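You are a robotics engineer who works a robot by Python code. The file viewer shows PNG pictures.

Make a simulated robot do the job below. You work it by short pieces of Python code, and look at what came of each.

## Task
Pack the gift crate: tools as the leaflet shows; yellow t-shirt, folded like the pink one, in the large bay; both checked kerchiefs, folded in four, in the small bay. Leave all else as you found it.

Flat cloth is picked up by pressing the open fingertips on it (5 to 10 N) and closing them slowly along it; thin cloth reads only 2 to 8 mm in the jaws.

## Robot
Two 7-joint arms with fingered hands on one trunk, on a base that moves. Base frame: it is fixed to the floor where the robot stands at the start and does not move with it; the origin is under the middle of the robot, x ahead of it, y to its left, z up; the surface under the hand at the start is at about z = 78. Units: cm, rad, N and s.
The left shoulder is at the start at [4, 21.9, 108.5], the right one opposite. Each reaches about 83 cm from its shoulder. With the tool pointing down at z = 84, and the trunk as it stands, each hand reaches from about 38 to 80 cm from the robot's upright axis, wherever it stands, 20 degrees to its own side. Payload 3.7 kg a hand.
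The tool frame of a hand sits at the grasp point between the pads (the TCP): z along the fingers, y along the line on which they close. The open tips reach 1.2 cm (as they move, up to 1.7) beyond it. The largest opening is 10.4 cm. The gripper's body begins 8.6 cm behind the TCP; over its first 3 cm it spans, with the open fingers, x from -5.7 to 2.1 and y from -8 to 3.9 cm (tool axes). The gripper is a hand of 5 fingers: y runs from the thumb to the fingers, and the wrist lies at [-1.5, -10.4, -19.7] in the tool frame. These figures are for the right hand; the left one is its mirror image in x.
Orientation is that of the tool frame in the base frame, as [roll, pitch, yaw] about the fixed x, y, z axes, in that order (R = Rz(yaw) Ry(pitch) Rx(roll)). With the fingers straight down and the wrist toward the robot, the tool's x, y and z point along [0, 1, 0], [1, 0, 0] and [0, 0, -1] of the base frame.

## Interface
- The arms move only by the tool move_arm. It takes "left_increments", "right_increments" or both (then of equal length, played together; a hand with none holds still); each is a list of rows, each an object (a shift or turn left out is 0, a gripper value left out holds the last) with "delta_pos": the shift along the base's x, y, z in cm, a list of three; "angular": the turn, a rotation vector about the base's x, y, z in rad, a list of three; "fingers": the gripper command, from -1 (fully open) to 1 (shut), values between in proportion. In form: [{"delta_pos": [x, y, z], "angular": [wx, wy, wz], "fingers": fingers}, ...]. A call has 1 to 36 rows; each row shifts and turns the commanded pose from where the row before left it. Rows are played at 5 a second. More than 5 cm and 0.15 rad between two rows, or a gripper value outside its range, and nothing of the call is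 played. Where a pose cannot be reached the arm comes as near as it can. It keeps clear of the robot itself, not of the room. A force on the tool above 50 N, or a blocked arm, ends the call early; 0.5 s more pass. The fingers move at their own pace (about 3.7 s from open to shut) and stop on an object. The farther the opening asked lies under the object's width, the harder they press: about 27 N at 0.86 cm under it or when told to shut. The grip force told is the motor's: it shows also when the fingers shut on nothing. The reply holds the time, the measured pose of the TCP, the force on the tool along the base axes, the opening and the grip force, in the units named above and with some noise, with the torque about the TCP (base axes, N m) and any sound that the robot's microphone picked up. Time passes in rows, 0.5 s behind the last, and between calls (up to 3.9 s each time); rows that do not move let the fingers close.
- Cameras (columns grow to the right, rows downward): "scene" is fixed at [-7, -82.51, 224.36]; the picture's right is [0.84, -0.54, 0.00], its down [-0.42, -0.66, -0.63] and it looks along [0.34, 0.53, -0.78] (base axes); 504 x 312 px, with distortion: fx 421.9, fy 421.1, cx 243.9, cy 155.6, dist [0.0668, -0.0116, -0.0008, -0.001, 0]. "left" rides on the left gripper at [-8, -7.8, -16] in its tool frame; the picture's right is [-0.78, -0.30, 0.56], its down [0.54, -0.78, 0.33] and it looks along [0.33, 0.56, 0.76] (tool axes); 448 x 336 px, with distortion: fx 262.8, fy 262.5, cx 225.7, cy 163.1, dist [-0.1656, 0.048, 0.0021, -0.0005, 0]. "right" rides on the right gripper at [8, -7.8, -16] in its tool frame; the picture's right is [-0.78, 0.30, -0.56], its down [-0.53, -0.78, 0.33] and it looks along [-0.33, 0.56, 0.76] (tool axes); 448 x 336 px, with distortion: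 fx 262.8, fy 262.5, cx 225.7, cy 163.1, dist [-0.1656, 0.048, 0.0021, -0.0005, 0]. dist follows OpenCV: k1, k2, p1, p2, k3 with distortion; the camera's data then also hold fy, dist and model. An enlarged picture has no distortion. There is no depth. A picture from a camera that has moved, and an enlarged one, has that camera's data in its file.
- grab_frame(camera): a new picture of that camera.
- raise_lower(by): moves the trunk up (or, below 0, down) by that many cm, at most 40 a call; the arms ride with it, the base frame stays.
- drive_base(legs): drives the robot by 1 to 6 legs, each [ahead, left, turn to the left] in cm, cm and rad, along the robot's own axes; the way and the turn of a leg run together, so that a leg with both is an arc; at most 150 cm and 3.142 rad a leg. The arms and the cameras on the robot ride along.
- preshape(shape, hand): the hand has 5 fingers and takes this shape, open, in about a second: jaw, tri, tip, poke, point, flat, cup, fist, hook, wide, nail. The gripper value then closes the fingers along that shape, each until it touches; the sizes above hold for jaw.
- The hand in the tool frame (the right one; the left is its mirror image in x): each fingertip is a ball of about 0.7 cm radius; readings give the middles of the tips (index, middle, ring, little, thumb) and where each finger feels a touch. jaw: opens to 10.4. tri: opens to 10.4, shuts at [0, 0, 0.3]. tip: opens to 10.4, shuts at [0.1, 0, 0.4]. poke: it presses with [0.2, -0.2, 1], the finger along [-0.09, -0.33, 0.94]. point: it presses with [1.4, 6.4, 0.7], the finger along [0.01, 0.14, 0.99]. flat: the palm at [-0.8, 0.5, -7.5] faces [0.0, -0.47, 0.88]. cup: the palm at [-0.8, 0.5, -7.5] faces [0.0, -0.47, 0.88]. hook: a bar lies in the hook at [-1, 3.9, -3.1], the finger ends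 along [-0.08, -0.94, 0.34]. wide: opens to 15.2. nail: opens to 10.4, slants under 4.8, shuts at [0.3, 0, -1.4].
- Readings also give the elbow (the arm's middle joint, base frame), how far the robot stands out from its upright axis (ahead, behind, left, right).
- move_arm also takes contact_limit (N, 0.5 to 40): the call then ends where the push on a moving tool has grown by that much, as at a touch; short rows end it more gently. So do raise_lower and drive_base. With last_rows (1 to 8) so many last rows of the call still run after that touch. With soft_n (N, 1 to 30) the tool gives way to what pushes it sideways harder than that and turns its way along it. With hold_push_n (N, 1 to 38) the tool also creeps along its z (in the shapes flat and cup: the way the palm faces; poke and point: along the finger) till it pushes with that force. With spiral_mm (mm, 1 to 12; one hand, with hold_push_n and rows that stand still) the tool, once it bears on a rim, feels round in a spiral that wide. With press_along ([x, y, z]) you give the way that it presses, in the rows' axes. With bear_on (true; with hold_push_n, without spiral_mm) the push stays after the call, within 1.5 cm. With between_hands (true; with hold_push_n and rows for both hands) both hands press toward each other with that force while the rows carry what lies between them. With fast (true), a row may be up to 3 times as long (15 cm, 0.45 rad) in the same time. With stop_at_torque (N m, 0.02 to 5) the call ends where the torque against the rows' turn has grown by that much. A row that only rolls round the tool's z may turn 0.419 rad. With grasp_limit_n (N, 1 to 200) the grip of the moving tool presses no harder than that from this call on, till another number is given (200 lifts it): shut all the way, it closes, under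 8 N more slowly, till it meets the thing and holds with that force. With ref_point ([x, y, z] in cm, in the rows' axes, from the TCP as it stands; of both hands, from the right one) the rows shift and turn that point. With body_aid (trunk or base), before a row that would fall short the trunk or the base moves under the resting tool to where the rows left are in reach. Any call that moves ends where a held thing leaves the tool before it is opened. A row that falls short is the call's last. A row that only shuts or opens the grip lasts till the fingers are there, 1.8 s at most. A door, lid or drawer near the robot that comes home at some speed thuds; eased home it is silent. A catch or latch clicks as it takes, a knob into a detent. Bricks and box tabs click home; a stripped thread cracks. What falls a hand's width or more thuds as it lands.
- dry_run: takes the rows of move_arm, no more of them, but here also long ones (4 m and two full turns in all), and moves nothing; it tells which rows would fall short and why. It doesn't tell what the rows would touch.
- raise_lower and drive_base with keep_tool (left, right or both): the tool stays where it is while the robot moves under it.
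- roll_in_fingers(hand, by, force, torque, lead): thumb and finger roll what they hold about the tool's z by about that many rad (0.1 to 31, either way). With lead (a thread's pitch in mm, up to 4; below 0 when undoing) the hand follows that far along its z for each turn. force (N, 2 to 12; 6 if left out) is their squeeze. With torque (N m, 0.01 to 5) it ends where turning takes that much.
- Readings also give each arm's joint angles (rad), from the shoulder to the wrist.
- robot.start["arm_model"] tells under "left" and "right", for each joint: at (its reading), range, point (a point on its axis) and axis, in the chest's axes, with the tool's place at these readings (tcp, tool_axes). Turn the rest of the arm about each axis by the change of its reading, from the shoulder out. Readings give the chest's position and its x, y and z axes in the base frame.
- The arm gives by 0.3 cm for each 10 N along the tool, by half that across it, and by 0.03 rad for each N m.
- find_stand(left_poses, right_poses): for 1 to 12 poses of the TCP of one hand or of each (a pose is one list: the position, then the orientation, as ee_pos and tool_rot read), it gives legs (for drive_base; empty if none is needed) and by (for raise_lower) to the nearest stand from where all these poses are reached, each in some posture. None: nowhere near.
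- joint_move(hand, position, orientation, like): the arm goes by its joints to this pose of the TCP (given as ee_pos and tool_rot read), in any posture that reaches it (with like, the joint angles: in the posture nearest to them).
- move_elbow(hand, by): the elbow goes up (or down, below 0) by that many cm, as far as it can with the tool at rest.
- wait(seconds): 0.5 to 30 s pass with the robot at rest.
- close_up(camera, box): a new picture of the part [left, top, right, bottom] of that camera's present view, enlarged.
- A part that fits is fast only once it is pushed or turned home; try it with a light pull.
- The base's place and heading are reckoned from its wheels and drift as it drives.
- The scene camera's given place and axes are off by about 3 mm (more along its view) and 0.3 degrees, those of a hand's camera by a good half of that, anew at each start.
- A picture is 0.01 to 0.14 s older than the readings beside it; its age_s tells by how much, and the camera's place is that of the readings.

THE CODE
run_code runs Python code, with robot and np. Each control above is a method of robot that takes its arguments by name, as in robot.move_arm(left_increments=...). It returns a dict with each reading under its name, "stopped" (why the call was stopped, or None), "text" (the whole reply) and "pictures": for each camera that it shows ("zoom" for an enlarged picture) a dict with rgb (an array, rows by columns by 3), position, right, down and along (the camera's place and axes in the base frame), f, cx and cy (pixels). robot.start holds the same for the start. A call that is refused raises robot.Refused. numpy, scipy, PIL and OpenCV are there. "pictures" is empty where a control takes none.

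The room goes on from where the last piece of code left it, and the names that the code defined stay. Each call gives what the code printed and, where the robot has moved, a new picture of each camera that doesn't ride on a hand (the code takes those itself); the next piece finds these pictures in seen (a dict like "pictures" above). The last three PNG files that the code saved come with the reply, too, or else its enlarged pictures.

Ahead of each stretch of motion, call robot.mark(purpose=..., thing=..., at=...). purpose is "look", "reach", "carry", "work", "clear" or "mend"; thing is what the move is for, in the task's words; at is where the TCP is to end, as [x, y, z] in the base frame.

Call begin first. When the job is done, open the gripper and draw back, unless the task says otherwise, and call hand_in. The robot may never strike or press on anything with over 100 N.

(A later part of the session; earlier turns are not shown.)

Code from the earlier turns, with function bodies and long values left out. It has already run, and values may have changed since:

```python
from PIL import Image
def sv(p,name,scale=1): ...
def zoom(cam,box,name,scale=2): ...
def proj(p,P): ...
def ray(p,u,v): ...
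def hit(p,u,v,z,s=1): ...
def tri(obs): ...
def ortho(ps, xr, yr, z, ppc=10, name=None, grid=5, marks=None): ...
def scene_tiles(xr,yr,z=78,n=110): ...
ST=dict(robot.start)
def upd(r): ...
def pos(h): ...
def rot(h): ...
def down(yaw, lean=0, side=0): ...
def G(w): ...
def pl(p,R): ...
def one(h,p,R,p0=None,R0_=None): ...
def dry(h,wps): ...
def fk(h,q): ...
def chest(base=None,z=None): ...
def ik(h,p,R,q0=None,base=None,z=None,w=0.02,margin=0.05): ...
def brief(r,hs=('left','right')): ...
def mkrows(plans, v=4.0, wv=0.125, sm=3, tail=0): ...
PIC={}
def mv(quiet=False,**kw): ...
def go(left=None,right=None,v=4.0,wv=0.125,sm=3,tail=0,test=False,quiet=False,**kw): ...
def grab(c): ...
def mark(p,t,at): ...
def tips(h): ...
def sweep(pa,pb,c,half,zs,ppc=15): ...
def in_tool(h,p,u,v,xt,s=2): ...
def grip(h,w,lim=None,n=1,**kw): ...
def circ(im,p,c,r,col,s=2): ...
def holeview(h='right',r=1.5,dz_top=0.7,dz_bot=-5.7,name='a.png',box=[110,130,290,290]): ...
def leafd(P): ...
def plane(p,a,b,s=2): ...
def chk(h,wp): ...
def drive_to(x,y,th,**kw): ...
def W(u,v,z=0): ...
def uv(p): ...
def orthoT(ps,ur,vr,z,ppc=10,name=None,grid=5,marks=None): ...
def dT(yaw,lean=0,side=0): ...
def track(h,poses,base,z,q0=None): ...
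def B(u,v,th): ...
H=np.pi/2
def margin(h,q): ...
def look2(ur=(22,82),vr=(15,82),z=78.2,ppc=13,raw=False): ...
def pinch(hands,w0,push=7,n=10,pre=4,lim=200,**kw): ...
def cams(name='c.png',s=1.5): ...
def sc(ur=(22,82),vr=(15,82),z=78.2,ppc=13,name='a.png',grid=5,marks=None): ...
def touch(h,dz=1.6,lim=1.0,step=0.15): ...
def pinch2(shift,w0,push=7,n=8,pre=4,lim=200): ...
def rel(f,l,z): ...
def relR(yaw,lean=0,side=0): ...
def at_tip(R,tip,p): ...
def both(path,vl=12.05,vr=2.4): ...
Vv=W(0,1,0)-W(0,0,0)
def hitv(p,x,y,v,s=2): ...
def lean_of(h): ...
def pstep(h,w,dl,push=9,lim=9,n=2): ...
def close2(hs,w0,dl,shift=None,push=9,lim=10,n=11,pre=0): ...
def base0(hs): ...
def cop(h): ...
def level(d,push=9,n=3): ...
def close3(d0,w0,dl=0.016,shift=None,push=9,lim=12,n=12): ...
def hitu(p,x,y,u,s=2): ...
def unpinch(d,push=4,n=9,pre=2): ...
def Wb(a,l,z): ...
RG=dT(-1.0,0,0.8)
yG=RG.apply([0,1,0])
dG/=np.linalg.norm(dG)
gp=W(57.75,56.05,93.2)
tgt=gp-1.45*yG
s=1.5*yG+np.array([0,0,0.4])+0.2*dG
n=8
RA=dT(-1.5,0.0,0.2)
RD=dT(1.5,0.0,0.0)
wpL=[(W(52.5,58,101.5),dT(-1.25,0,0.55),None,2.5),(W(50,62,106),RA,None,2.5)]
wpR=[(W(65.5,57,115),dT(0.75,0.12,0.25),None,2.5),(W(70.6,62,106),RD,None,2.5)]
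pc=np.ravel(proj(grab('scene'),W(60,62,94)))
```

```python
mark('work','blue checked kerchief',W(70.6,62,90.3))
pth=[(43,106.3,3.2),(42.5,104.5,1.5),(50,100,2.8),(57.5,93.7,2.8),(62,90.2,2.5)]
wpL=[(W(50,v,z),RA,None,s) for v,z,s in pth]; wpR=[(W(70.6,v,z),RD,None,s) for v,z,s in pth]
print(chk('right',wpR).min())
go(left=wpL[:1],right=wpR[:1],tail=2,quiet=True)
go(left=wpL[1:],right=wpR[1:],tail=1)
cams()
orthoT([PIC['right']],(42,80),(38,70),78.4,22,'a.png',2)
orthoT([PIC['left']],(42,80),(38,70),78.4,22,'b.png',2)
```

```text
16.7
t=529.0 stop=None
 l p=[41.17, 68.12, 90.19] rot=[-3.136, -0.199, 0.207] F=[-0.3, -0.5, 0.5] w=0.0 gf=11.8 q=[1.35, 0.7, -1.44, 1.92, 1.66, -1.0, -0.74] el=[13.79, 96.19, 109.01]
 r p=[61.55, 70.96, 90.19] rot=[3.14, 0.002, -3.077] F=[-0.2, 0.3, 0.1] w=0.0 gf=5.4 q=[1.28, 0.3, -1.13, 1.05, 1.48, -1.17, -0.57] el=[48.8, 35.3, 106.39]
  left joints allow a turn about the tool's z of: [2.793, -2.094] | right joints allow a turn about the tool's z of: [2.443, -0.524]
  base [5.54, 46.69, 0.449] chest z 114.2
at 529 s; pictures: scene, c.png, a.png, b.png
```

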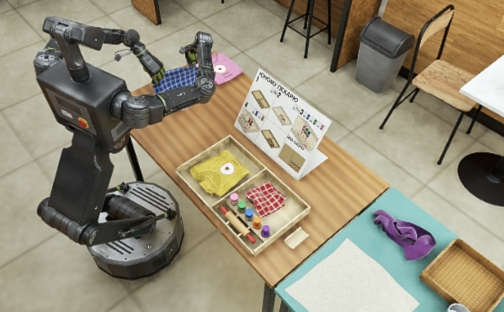

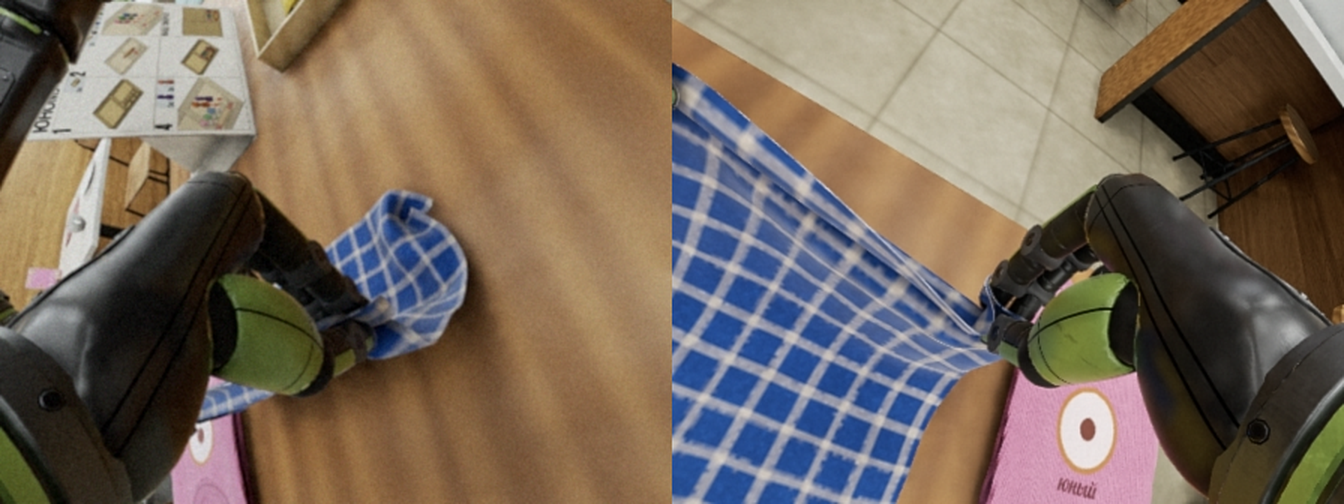

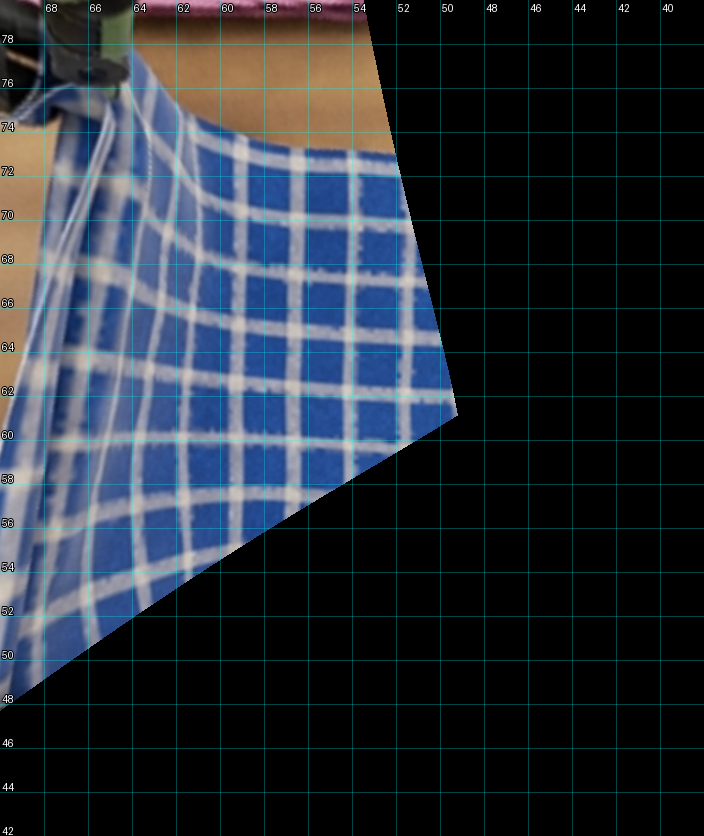

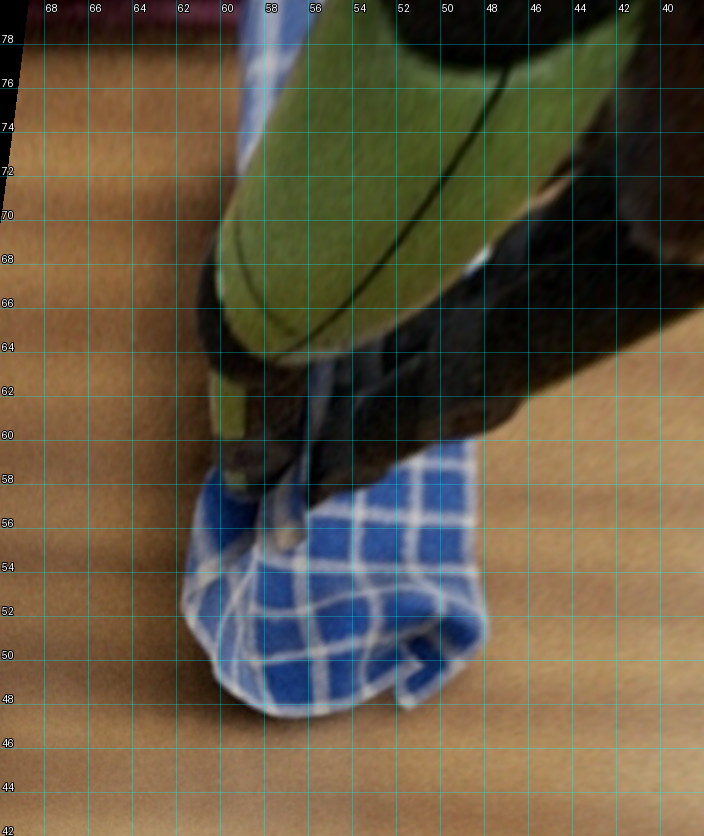

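```python
mark('work','blue checked kerchief',W(70.5,50.8,80.8))
RA=dT(-1.55,0.0,0.15); RD=dT(1.55,0.0,0.0)
pth=[(61,88.6,2),(55.5,85.8,2.2),(51.4,82.8,1.8),(50.7,81.0,1.0)]
wpL=[(W(49.9,v-0.3,z-0.2),RA,None,s) for v,z,s in pth]; wpR=[(W(70.4,v,z),RD,None,s) for v,z,s in pth]
go(left=wpL,right=wpR,tail=1,sm=2)
cams()
orthoT([PIC['right']],(42,80),(38,70),78.7,22,'a.png',2)
orthoT([PIC['left']],(42,80),(38,70),78.7,22,'b.png',2)
```

```text
t=532.2 stop=None
 l p=[42.69, 56.72, 80.83] rot=[3.134, -0.152, 0.153] F=[-0.1, -0.4, 0.1] w=0.0 gf=12.3 q=[1.21, 0.37, -1.58, 1.75, 1.44, -0.86, -0.62] el=[20.69, 89.4, 103.6]
 r p=[62.92, 59.74, 81.03] rot=[-3.141, -0.01, -3.03] F=[0.0, 0.3, 0.0] w=0.0 gf=5.5 q=[1.07, 0.56, -1.1, 1.18, 1.57, -1.1, -0.81] el=[47.71, 26.19, 101.71]
  left joints allow a turn about the tool's z of: [2.793, -2.269] | right joints allow a turn about the tool's z of: [3.142, -0.698]
  base [5.54, 46.69, 0.449] chest z 114.3
at 532 s; pictures: scene, c.png, a.png, b.png
```

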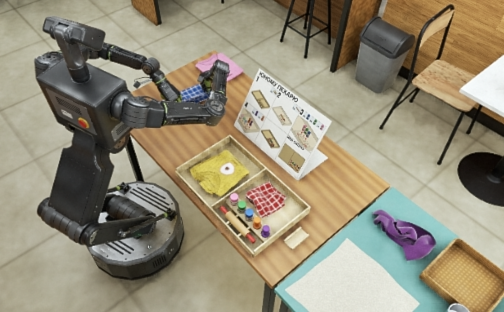

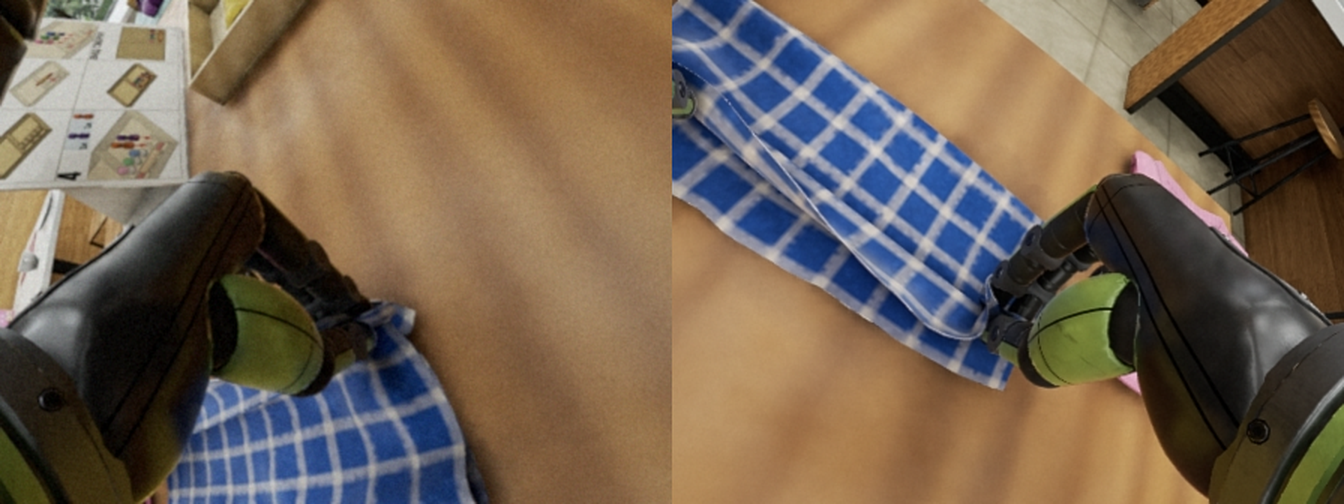

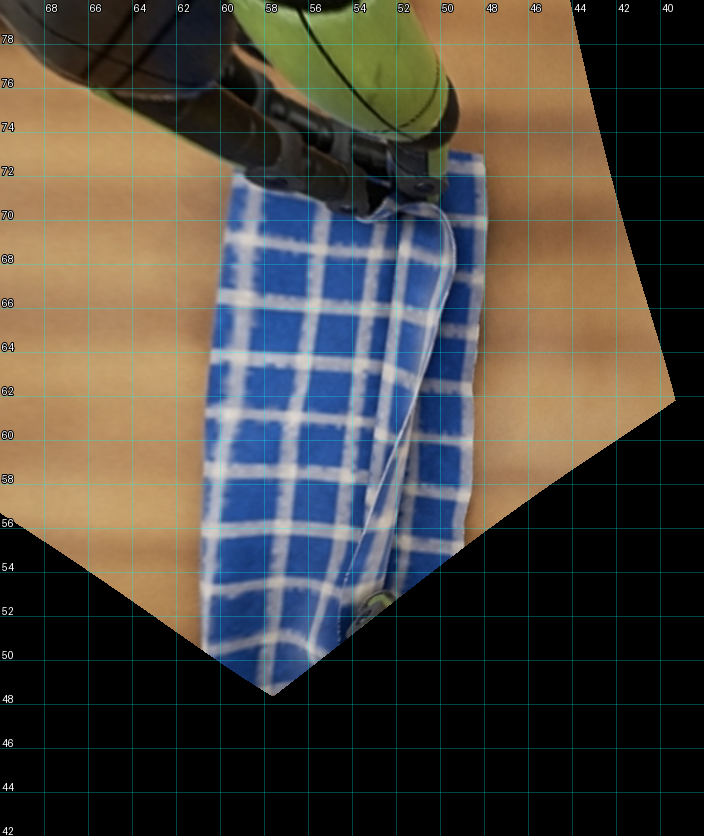

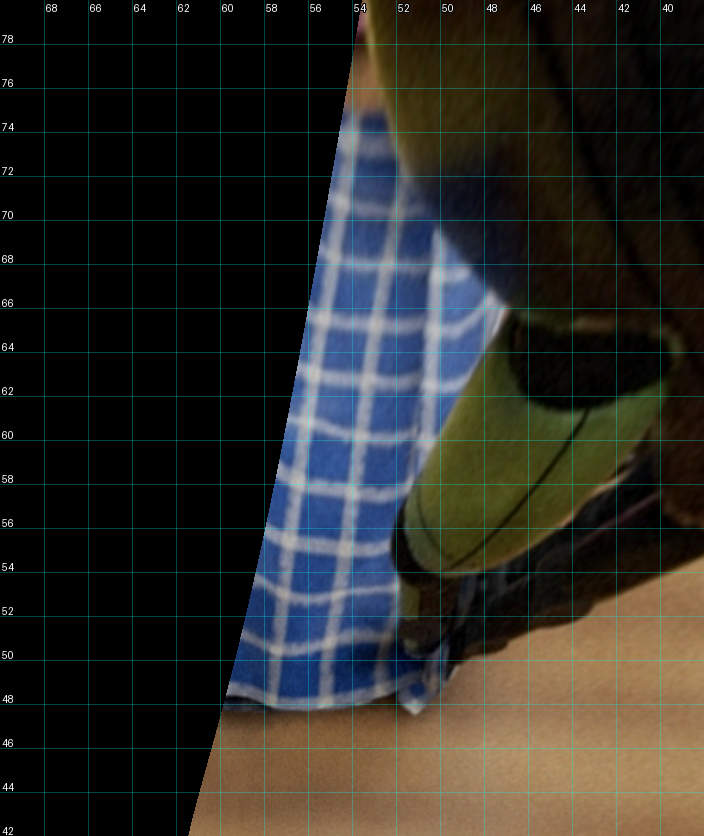

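```python
mark('clear','blue checked kerchief',W(61,48,90))
n=6; s=-1.4*Vv
rows=[{'delta_pos':[float(x) for x in s/n],'fingers':G(3.2*(i+1)/n)} for i in range(n)]+[{'delta_pos':[0,0,0]}]
r=mv(left_increments=rows,right_increments=rows,quiet=True)
wpL=[(W(49.7,46.8,82.2),None,3.5,1.2),(W(48,47,86),None,4,2),(W(43,68,91),dT(-0.7),5)]
wpR=[(W(70.4,47.0,82.5),None,3.5,1.2),(W(69,46,86.5),None,4,2),(W(62,47,90),dT(0.6),5.6)]
print(chk('right',wpR).min()); go(left=wpL,right=wpR,test=True)
go(left=wpL,right=wpR,tail=1)
cams()
orthoT([PIC['right']],(42,80),(38,70),78.8,22,'a.png',2)
orthoT([PIC['left']],(42,80),(38,70),78.8,22,'b.png',2)
```

```text
12.5
15 rows: every row is in reach
left fingertips at the last pose, as now bent (base frame): [[35.1, 71.4, 90.6], [36.0, 72.9, 90.6], [36.8, 74.2, 91.0], [37.9, 75.5, 92.2], [31.5, 74.4, 90.7]]
right fingertips at the last pose, as now bent (base frame): [[56.3, 56.9, 89.6], [57.5, 55.7, 89.6], [58.6, 54.4, 90.0], [59.8, 53.4, 91.3], [53.3, 53.3, 89.7]]
t=538.0 stop=None
 l p=[33.43, 73.17, 90.97] rot=[-3.138, 0.0, 1.007] F=[-0.7, 0.1, -0.1] w=4.79 gf=0.0 q=[1.32, 1.03, -1.42, 2.31, 1.25, -0.98, 0.29] el=[3.6, 99.61, 110.1]
 r p=[55.0, 55.0, 90.07] rot=[3.141, 0.003, 2.307] F=[0.3, 0.5, 0.1] w=5.42 gf=0.0 q=[1.08, 0.83, -1.13, 2.07, 0.82, -1.35, 0.86] el=[46.82, 18.11, 104.31]
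  left joints allow a turn about the tool's z of: [3.491, -2.269] | right joints allow a turn about the tool's z of: [2.094, -3.665]
  base [5.54, 46.69, 0.449] chest z 114.2
at 538 s; pictures: scene, c.png, a.png, b.png
```

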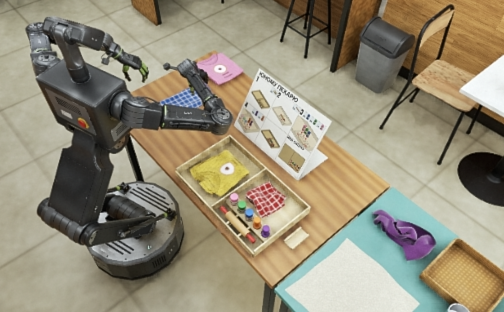

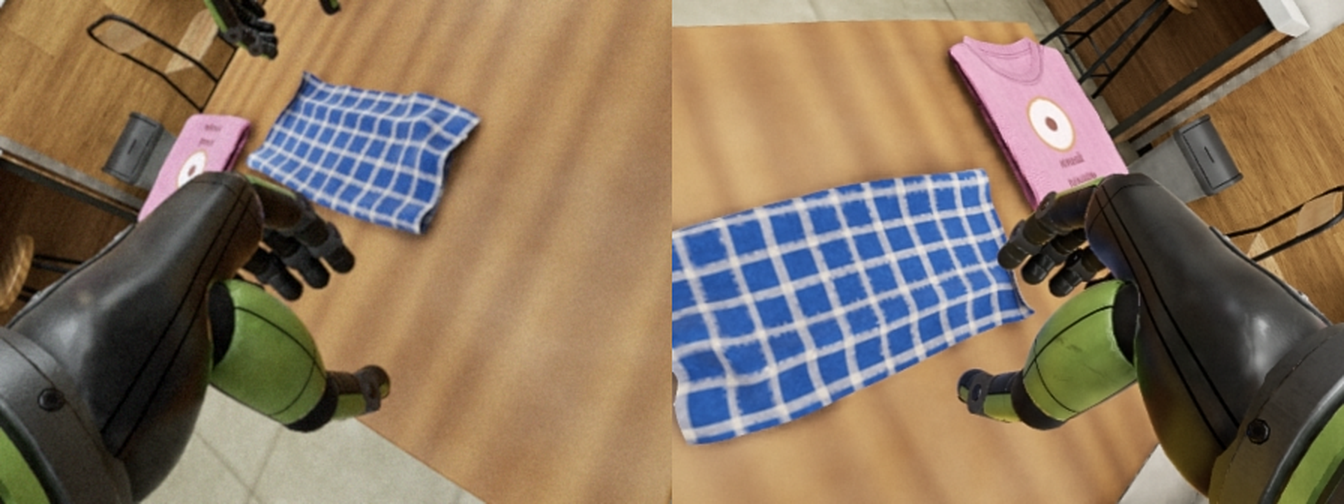

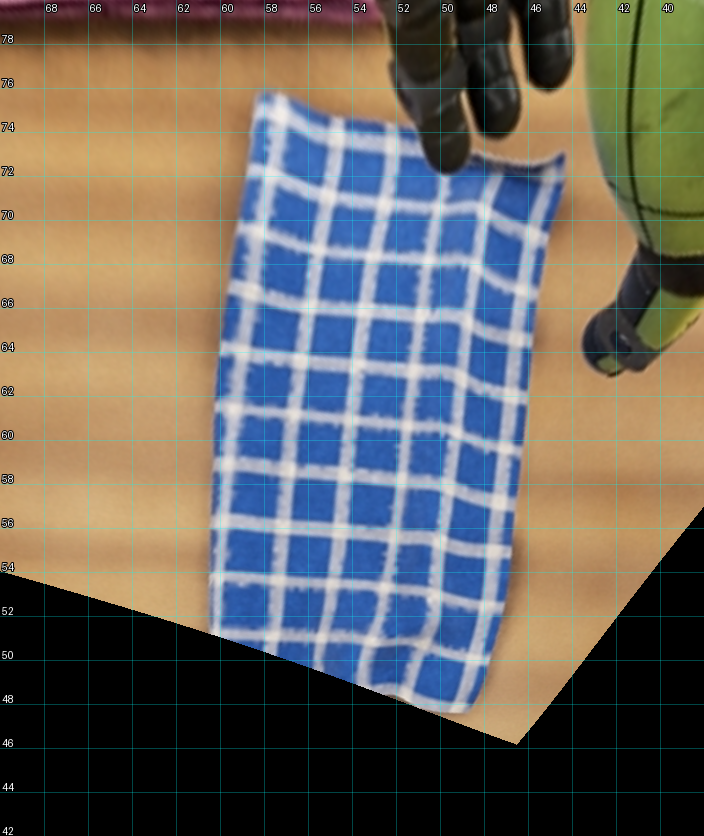

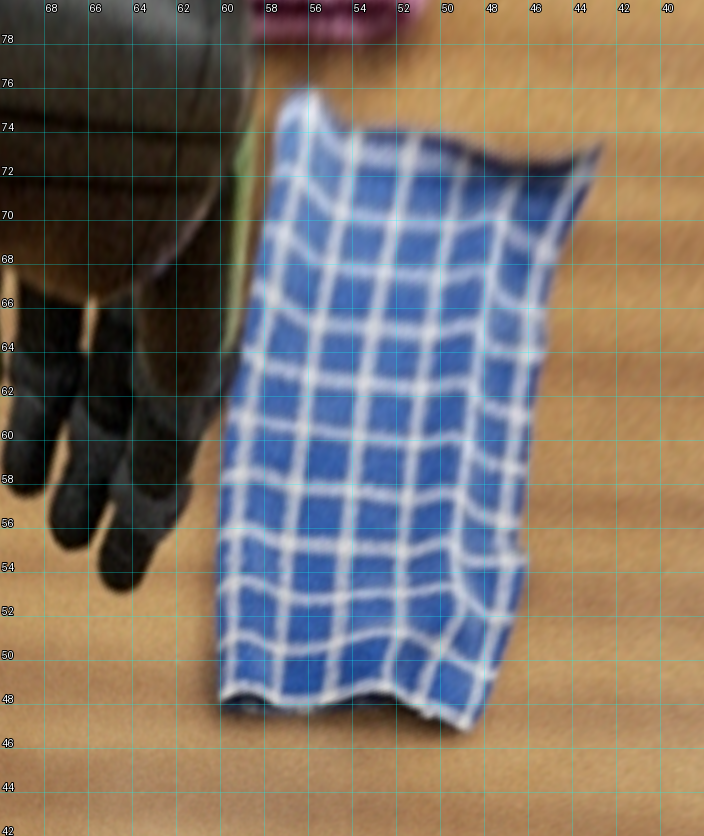

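```python
mark('reach','blue checked kerchief',W(60.6,54,80))
RM=dT(-0.1,0.012,-0.02)
wpL=[(W(43,74,92),dT(-0.5),5),(None,None,5)]; wpR=[(W(60.6,54.0,83),RM,5.6),(W(60.6,54.0,81.3),RM,5.6,1.5)]
go(left=wpL,right=wpR,test=True)
go(left=wpL,right=wpR,tail=1,quiet=True); base0(['right'])
go(right=[(W(60.6,54.0,80.1),RM,5.6,1.0)],sm=1,quiet=True)
level({'right':0.0},n=4)
Za=zoom('right',[90,100,330,330],'za.png')
grab('right'); orthoT([PIC['right']],(44,78),(40,68),78.7,26,'a.png',2); print([uv(t) for t in tips('right')])
```

```text
9 rows: every row is in reach
left fingertips at the last pose, as now bent (base frame): [[35.5, 77.4, 91.6], [36.1, 79.0, 91.6], [36.6, 80.5, 92.0], [37.4, 81.9, 93.2], [29.6, 80.4, 91.7]]
right fingertips at the last pose, as now bent (base frame): [[56.3, 62.3, 80.9], [56.4, 60.6, 80.9], [56.4, 58.9, 81.4], [56.7, 57.5, 82.6], [49.2, 61.4, 80.9]]
right lean 0.012 [-0.1 -1.1 -0. ] [0.0, -0.3, 9.5] [79.38 79.37 79.8  81.09 79.53] []
[array([64.14, 54.2 , 79.38]), array([64.07, 52.5 , 79.37]), array([63.89, 50.8 , 79.8 ]), array([63.89, 49.35, 81.09]), array([57.2 , 54.23, 79.53])]
at 543 s; pictures: scene, za.png, a.png
```

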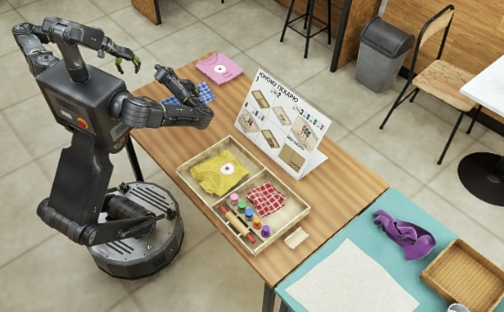

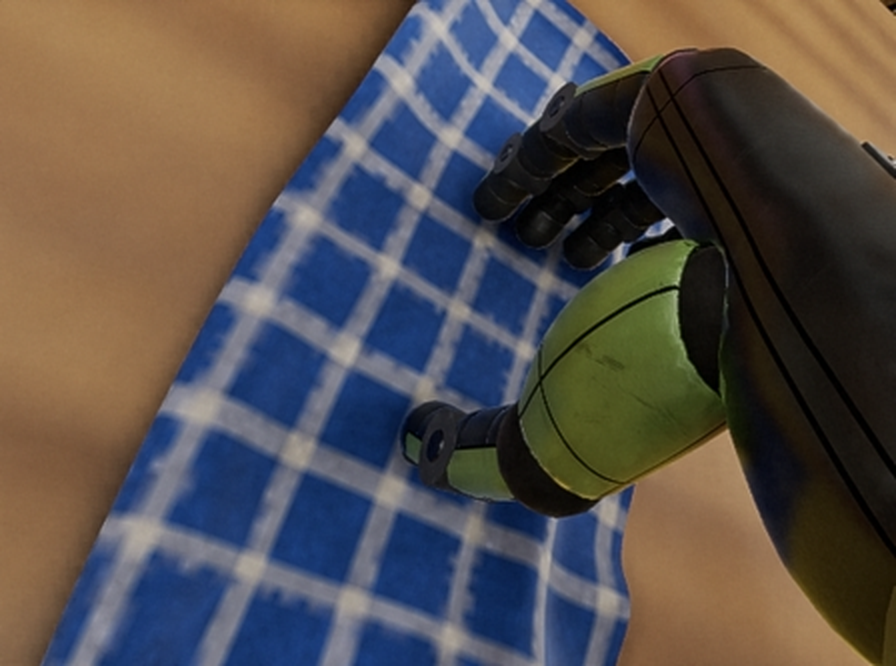

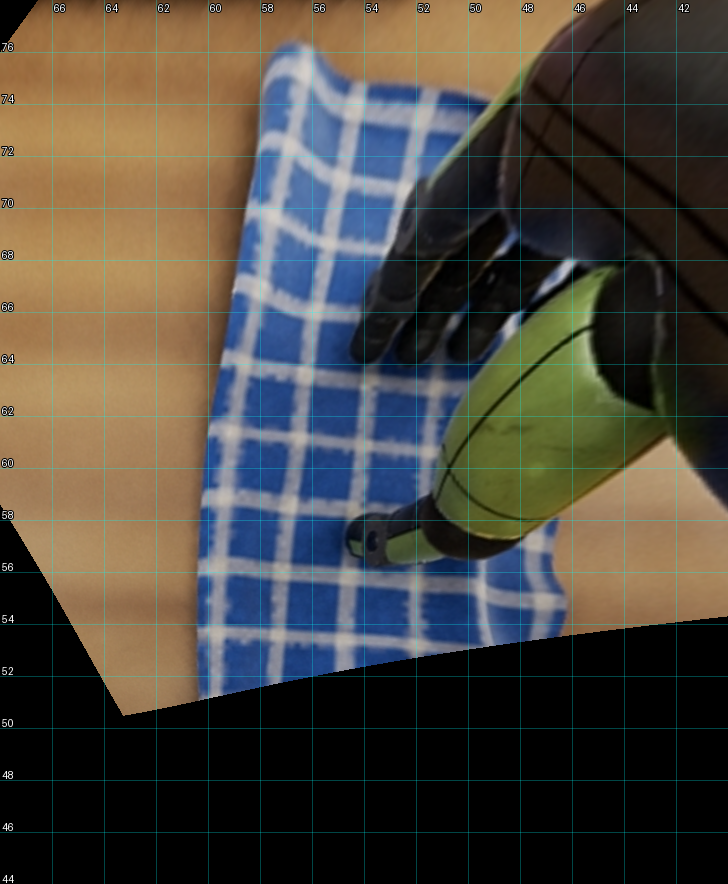

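```python
r=close3({'right':0.007},5.6,dl=0.016,lim=12)
Za=zoom('right',[70,100,330,330],'za.png')
mark('work','blue checked kerchief',W(57,54,94))
RM=dT(0.0,0.0,0.0)
go(right=[(W(60.8,54,84),None,None,1.5),(W(57,53,93),RM,None,2.5)],tail=3)
Za2=zoom('right',[90,130,330,330],'zb.png'); Zb=zoom('left',[200,0,400,150],'z.png')
```

```text
t=545.8 stop=None
 r p=[53.04, 61.63, 79.63] rot=[3.103, 0.019, 1.605] F=[1.9, -0.2, 9.4] w=1.29 gf=11.9 q=[0.93, 0.37, -1.29, 1.78, 0.3, -1.76, 1.58] el=[44.99, 30.9, 96.58]
  right joints allow a turn about the tool's z of: [1.571, -4.189]
  base [5.54, 46.69, 0.449] chest z 114.2
right [60.85 53.93 79.63] lean 0.039 cop [0.2 1.6 0.1] [[0.63, 1.02, 0.31], [-1.1, 1.22, 0.3], [-2.78, 0.95, 0.07], [-4.12, 1.09, -1.14], [0.1, -0.37, 0.01]]
t=548.6 stop=None
 r p=[49.16, 60.22, 92.38] rot=[-3.14, 0.005, 1.705] F=[0.4, 0.5, 0.1] w=1.01 gf=12.3 q=[1.17, 0.42, -1.22, 2.06, 0.64, -2.0, 1.59] el=[48.5, 31.0, 103.4]
  right joints allow a turn about the tool's z of: [1.396, -4.363]
  base [5.54, 46.69, 0.449] chest z 114.2
at 550 s; pictures: scene, za.png, zb.png, z.png
```

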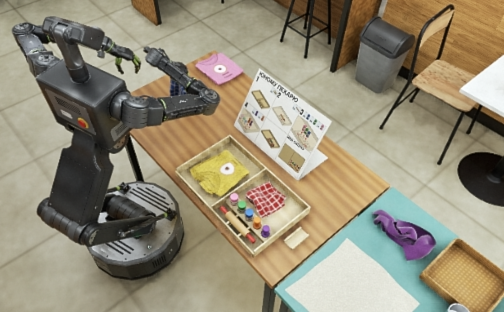

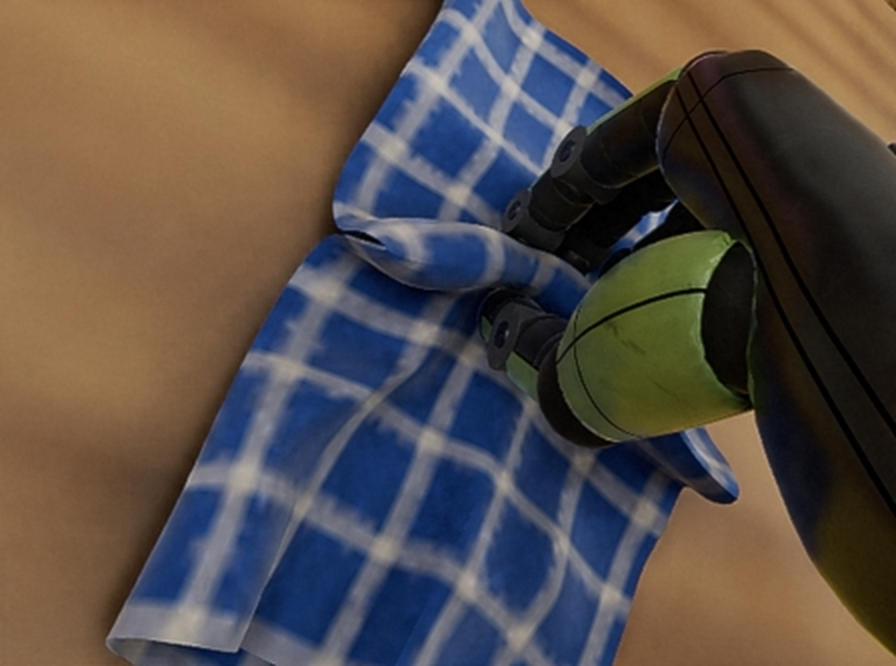

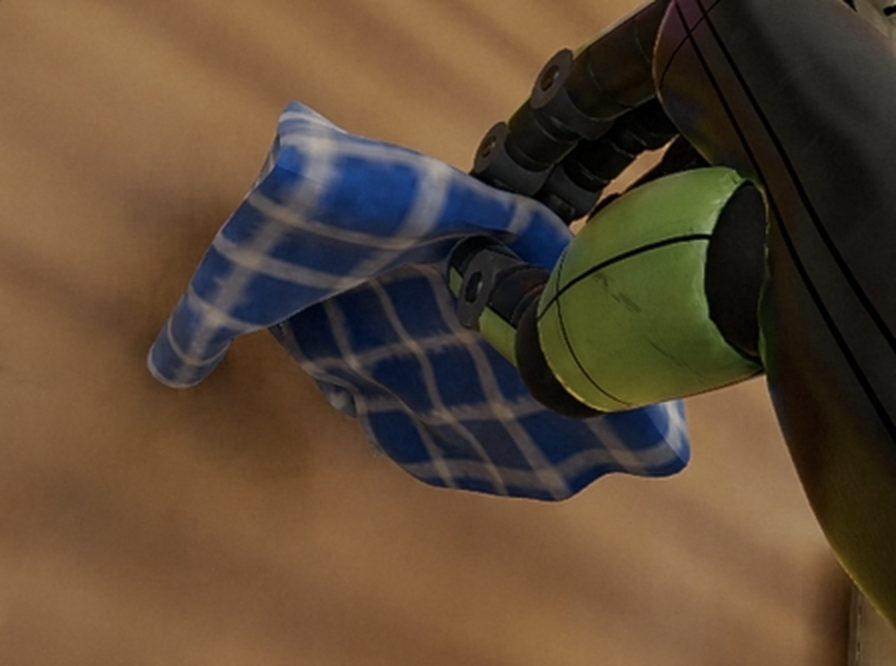

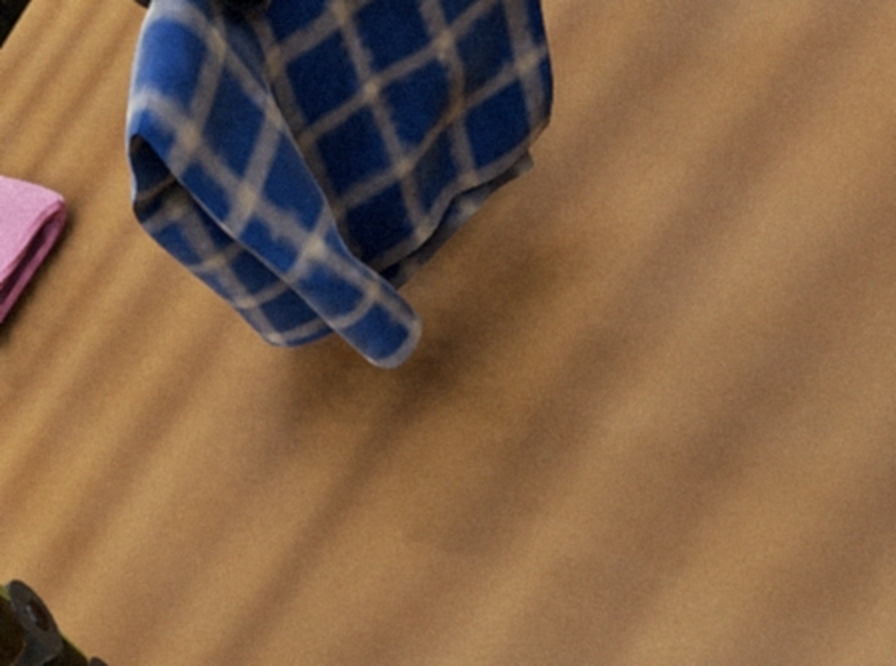

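```python
for k,(a,b) in {'nearL':((178,388),(402,362)),'nearR':((560,499),(550,125)),'nearM':((432,485),(455,198)),'ridgeL':((283,135),(135,135)),'farL':((277,330),(287,345))}.items():
    X,res=tri([(Za2,*a,2),(Zb,*b,2)]); print(k,uv(X),res)
print(uv(pos('right')))
mark('carry','blue checked kerchief',W(50.6,-17.3,83))
th=ST['robot x, y, heading'][2]
wp=[(Wb(40,-21,98),down(th+H),None,3)]
go(right=wp,test=True); go(right=wp,quiet=True)
drive_to(*B(10.3,-12,0))
print(uv(pos('right')),uv(pos('left')))
grab('right'); orthoT([PIC['right']],(28,66),(-40,0),83.2,20,'a.png',2)
pc=np.ravel(proj(grab('scene'),W(50,-27,88)))
Yc=zoom('scene',[int(pc[0]-45),int(pc[1]-30),int(pc[0]+45),int(pc[1]+30)],'z.png')
```

```text
nearL [53.21 56.05 80.84] [0.27 0.27]
nearR [55.81 41.76 78.5 ] [2.4 2.4]
nearM [53.73 49.26 82.77] [1.87 1.87]
ridgeL [56.56 58.26 92.4 ] [0.43 0.43]
farL [55.99 56.   82.91] [1.73 1.73]
[56.82 53.06 92.38]
18 rows: every row is in reach
right fingertips at the last pose, as now bent (base frame): [[49.8, 45.7, 97.7], [51.3, 46.6, 97.7], [53.0, 46.9, 98.0], [54.2, 47.8, 99.2], [50.8, 44.7, 98.0]]
t=558.5 stop=None
 l p=[47.89, 13.08, 91.97] rot=[-3.14, 0.003, 0.895] F=[-0.5, 0.8, -0.1] w=4.79 gf=0.0 q=[1.32, 1.19, -1.38, 2.29, 1.28, -0.98, 0.32] el=[21.7, 43.21, 111.29]
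 r p=[54.92, -24.76, 98.03] rot=[-3.14, -0.007, -3.0] F=[0.4, 0.0, -0.1] w=1.01 gf=12.2 q=[1.18, 1.09, -0.95, 1.9, 1.95, -1.43, -0.78] el=[38.61, -55.38, 109.1]
  base [12.02, -9.44, 0.148] chest z 114.2
[ 51.09 -31.93  98.03] [49.21  6.52 91.97]
at 560 s; pictures: scene, a.png, z.png
```

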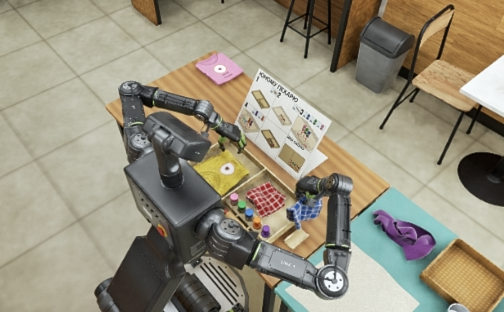

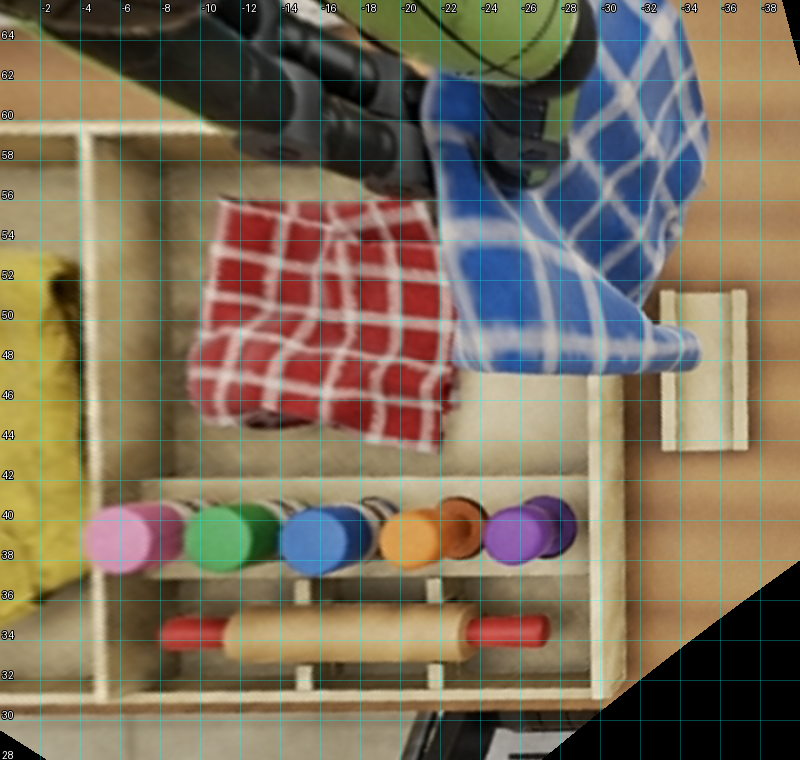

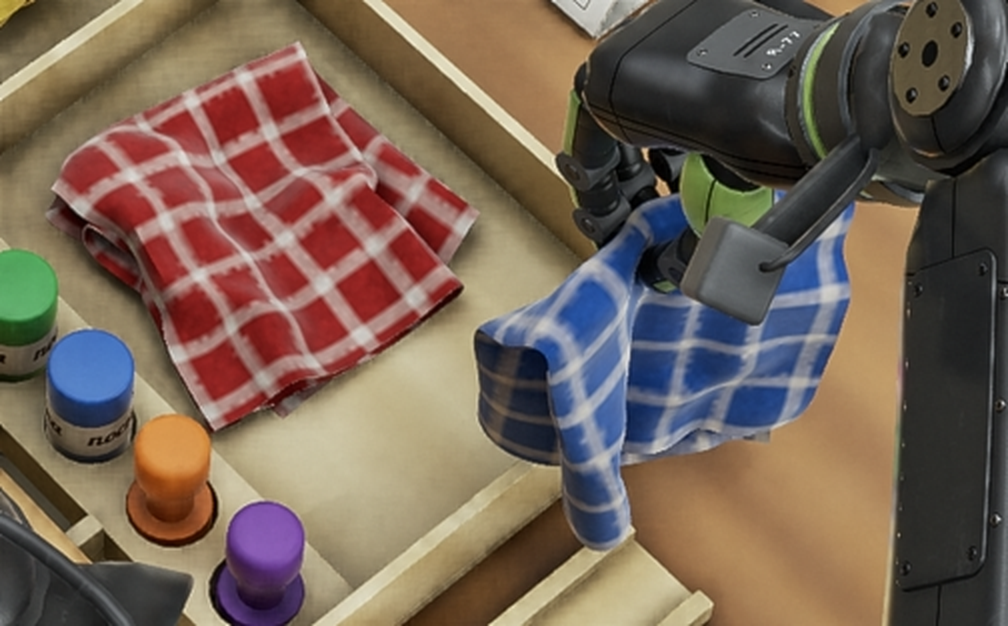

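```python
RP=dT(H,0,0)
wp=[(W(49.9,v,z),RP,None,s) for v,z,s in[(-33,94.6,2.5),(-30.3,92.2,2.2),(-25,88.8,2.5),(-20.3,85.6,2.2),(-17.4,83.6,1.5)]]
go(right=wp,tail=2)
cams()
pc=np.ravel(proj(grab('scene'),W(50,-19,80)))
Yc=zoom('scene',[int(pc[0]-36),int(pc[1]-24),int(pc[0]+36),int(pc[1]+24)],'z.png')
```

```text
t=563.2 stop=None
 r p=[51.76, -10.63, 83.52] rot=[3.141, 0.0, -3.009] F=[0.5, 0.2, 0.1] w=1.01 gf=12.3 q=[0.97, 0.75, -1.18, 1.93, 1.47, -1.1, -0.54] el=[42.8, -47.71, 101.21]
  right joints allow a turn about the tool's z of: [2.793, -2.967]
  base [12.02, -9.44, 0.148] chest z 114.3
at 563 s; pictures: scene, c.png, z.png
```

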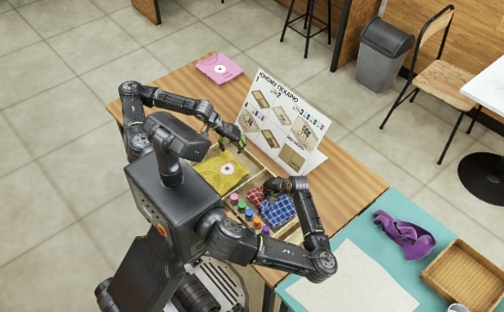

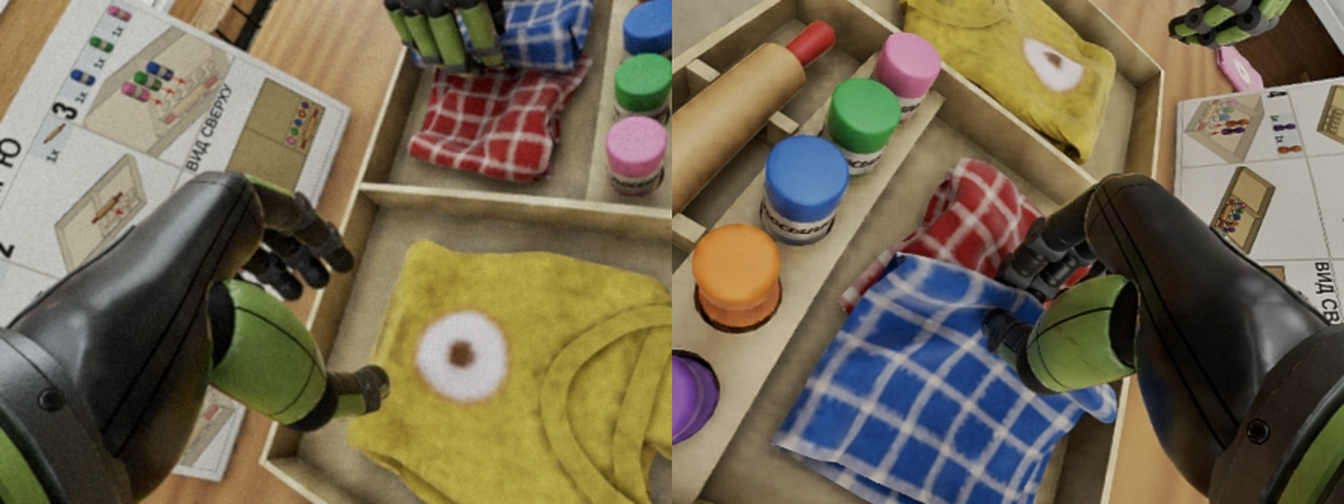

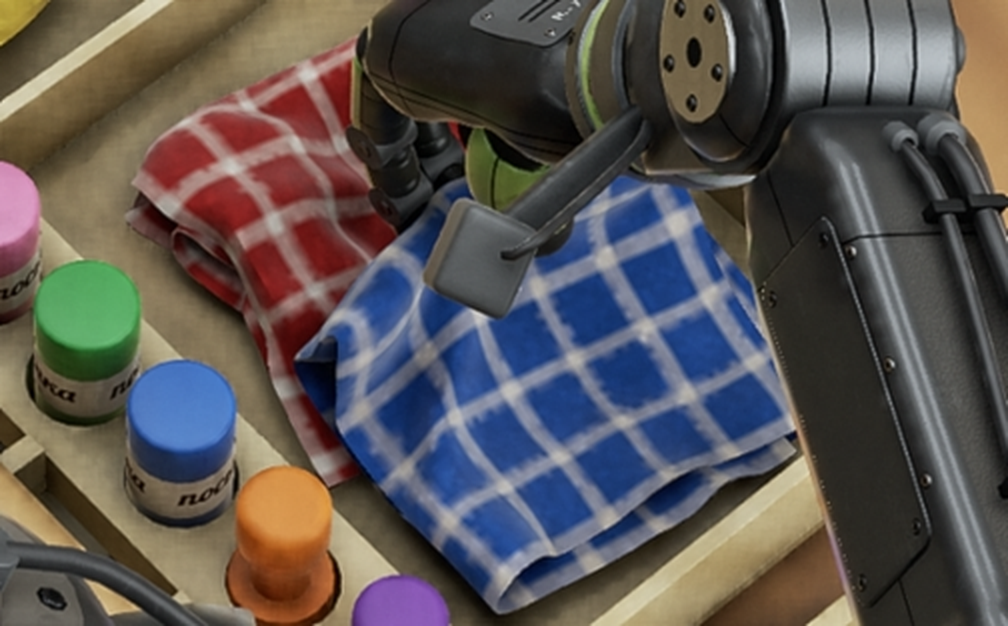

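```python
mark('clear','blue checked kerchief',W(47,-32,96))
go(right=[(W(49.9,-17.4,82.9),RP,None,1)],sm=1,quiet=True)
r=mv(right_increments=[{'delta_pos':[float(x) for x in 0.25*Vv],'fingers':G(w)} for w in(1.8,2.6,3.4,4,4)])
go(right=[(W(49.9,-16,87.5),RP,4,1.5),(W(48,-33,97),dT(0.9),8)],tail=1)
cams()
Yc=zoom('scene',[int(pc[0]-36),int(pc[1]-24),int(pc[0]+36),int(pc[1]+24)],'z.png')
orthoT([PIC['right']],(28,66),(-36,22),80.8,16,'a.png',5)
```

```text
t=565.2 stop=None
 r p=[51.62, -9.21, 82.99] rot=[3.141, 0.001, -3.009] F=[0.6, 0.0, 0.1] w=3.99 gf=0.1 q=[0.97, 0.71, -1.2, 1.92, 1.44, -1.1, -0.52] el=[43.2, -46.51, 100.61]
  right joints allow a turn about the tool's z of: [2.967, -2.793]
  base [12.02, -9.44, 0.148] chest z 114.3
t=567.9 stop=None
 r p=[52.0, -26.29, 97.0] rot=[3.138, -0.004, 2.616] F=[0.6, 0.3, 0.2] w=7.84 gf=0.0 q=[1.04, 1.36, -0.89, 2.28, 1.6, -1.11, -0.01] el=[31.49, -59.81, 111.3]
  right joints allow a turn about the tool's z of: [0.698, -3.316]
  base [12.02, -9.44, 0.148] chest z 114.3
at 568 s; pictures: scene, c.png, z.png, a.png
```

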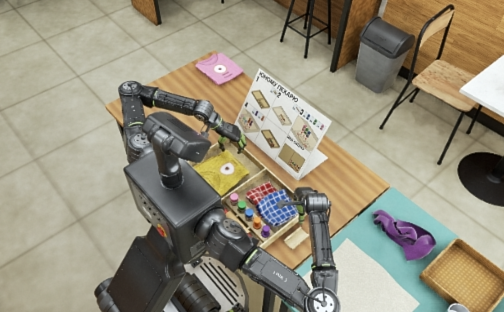

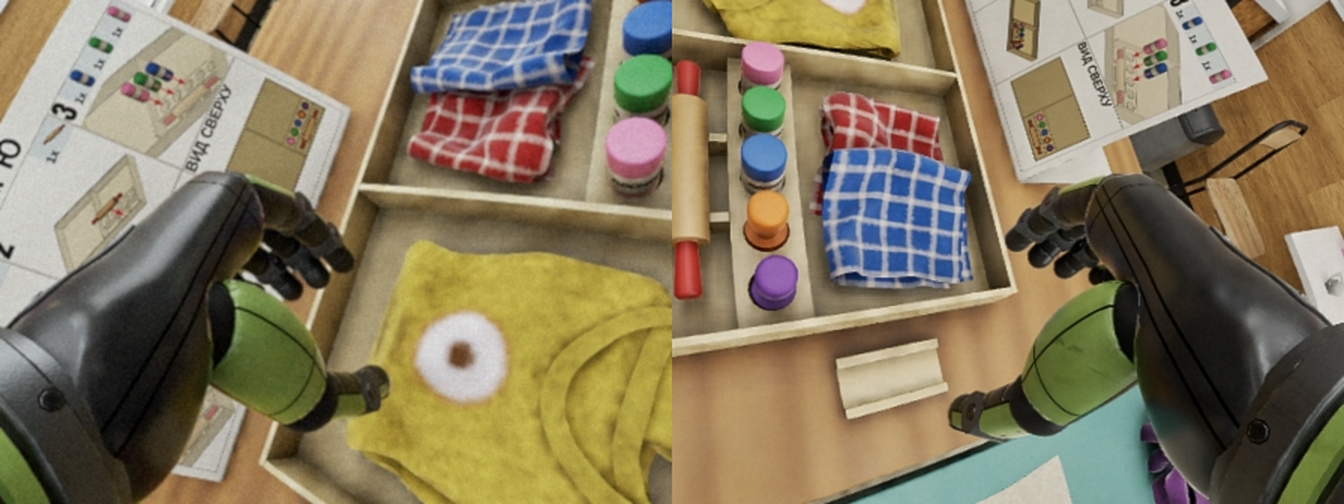

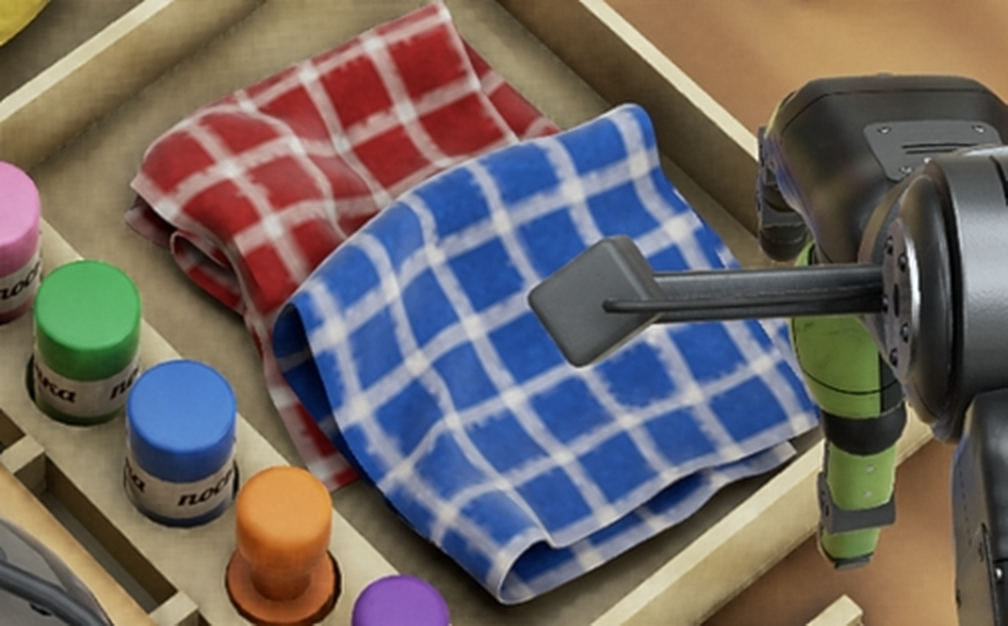

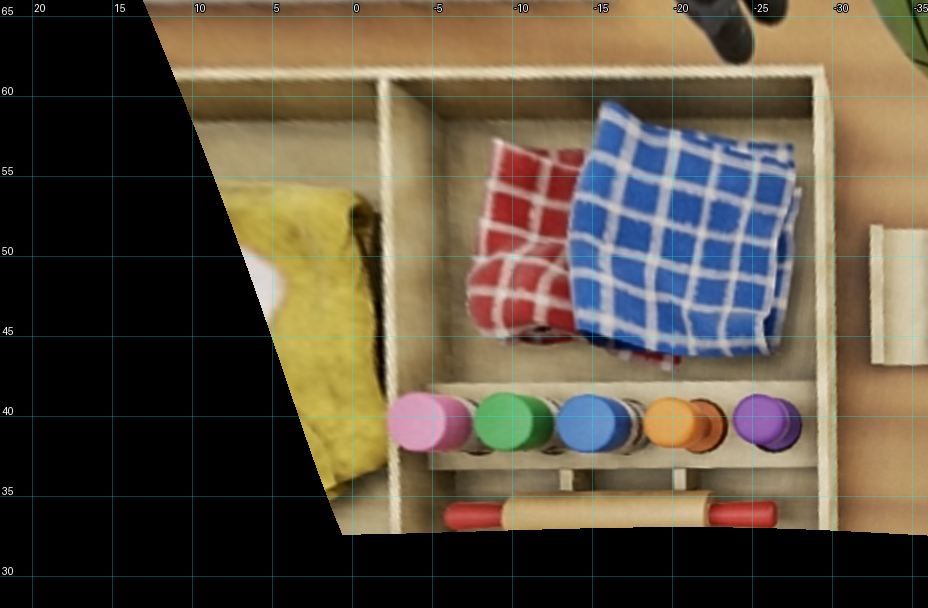

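```python
Za=zoom('left',[255,0,425,130],'za.png'); Zb=zoom('right',[0,20,235,215],'zb.png')
S1=grab('scene'); S0_=robot.start['pictures']['scene']
im=Image.new('RGB',(504*2,312)); im.paste(Image.fromarray(np.asarray(S0_['rgb']).astype(np.uint8)),(0,0)); im.paste(Image.fromarray(np.asarray(S1['rgb']).astype(np.uint8)),(504,0)); im.resize((504*4,624),Image.LANCZOS).save('s.png')
```

```text
at 568 s; pictures: za.png, zb.png
```

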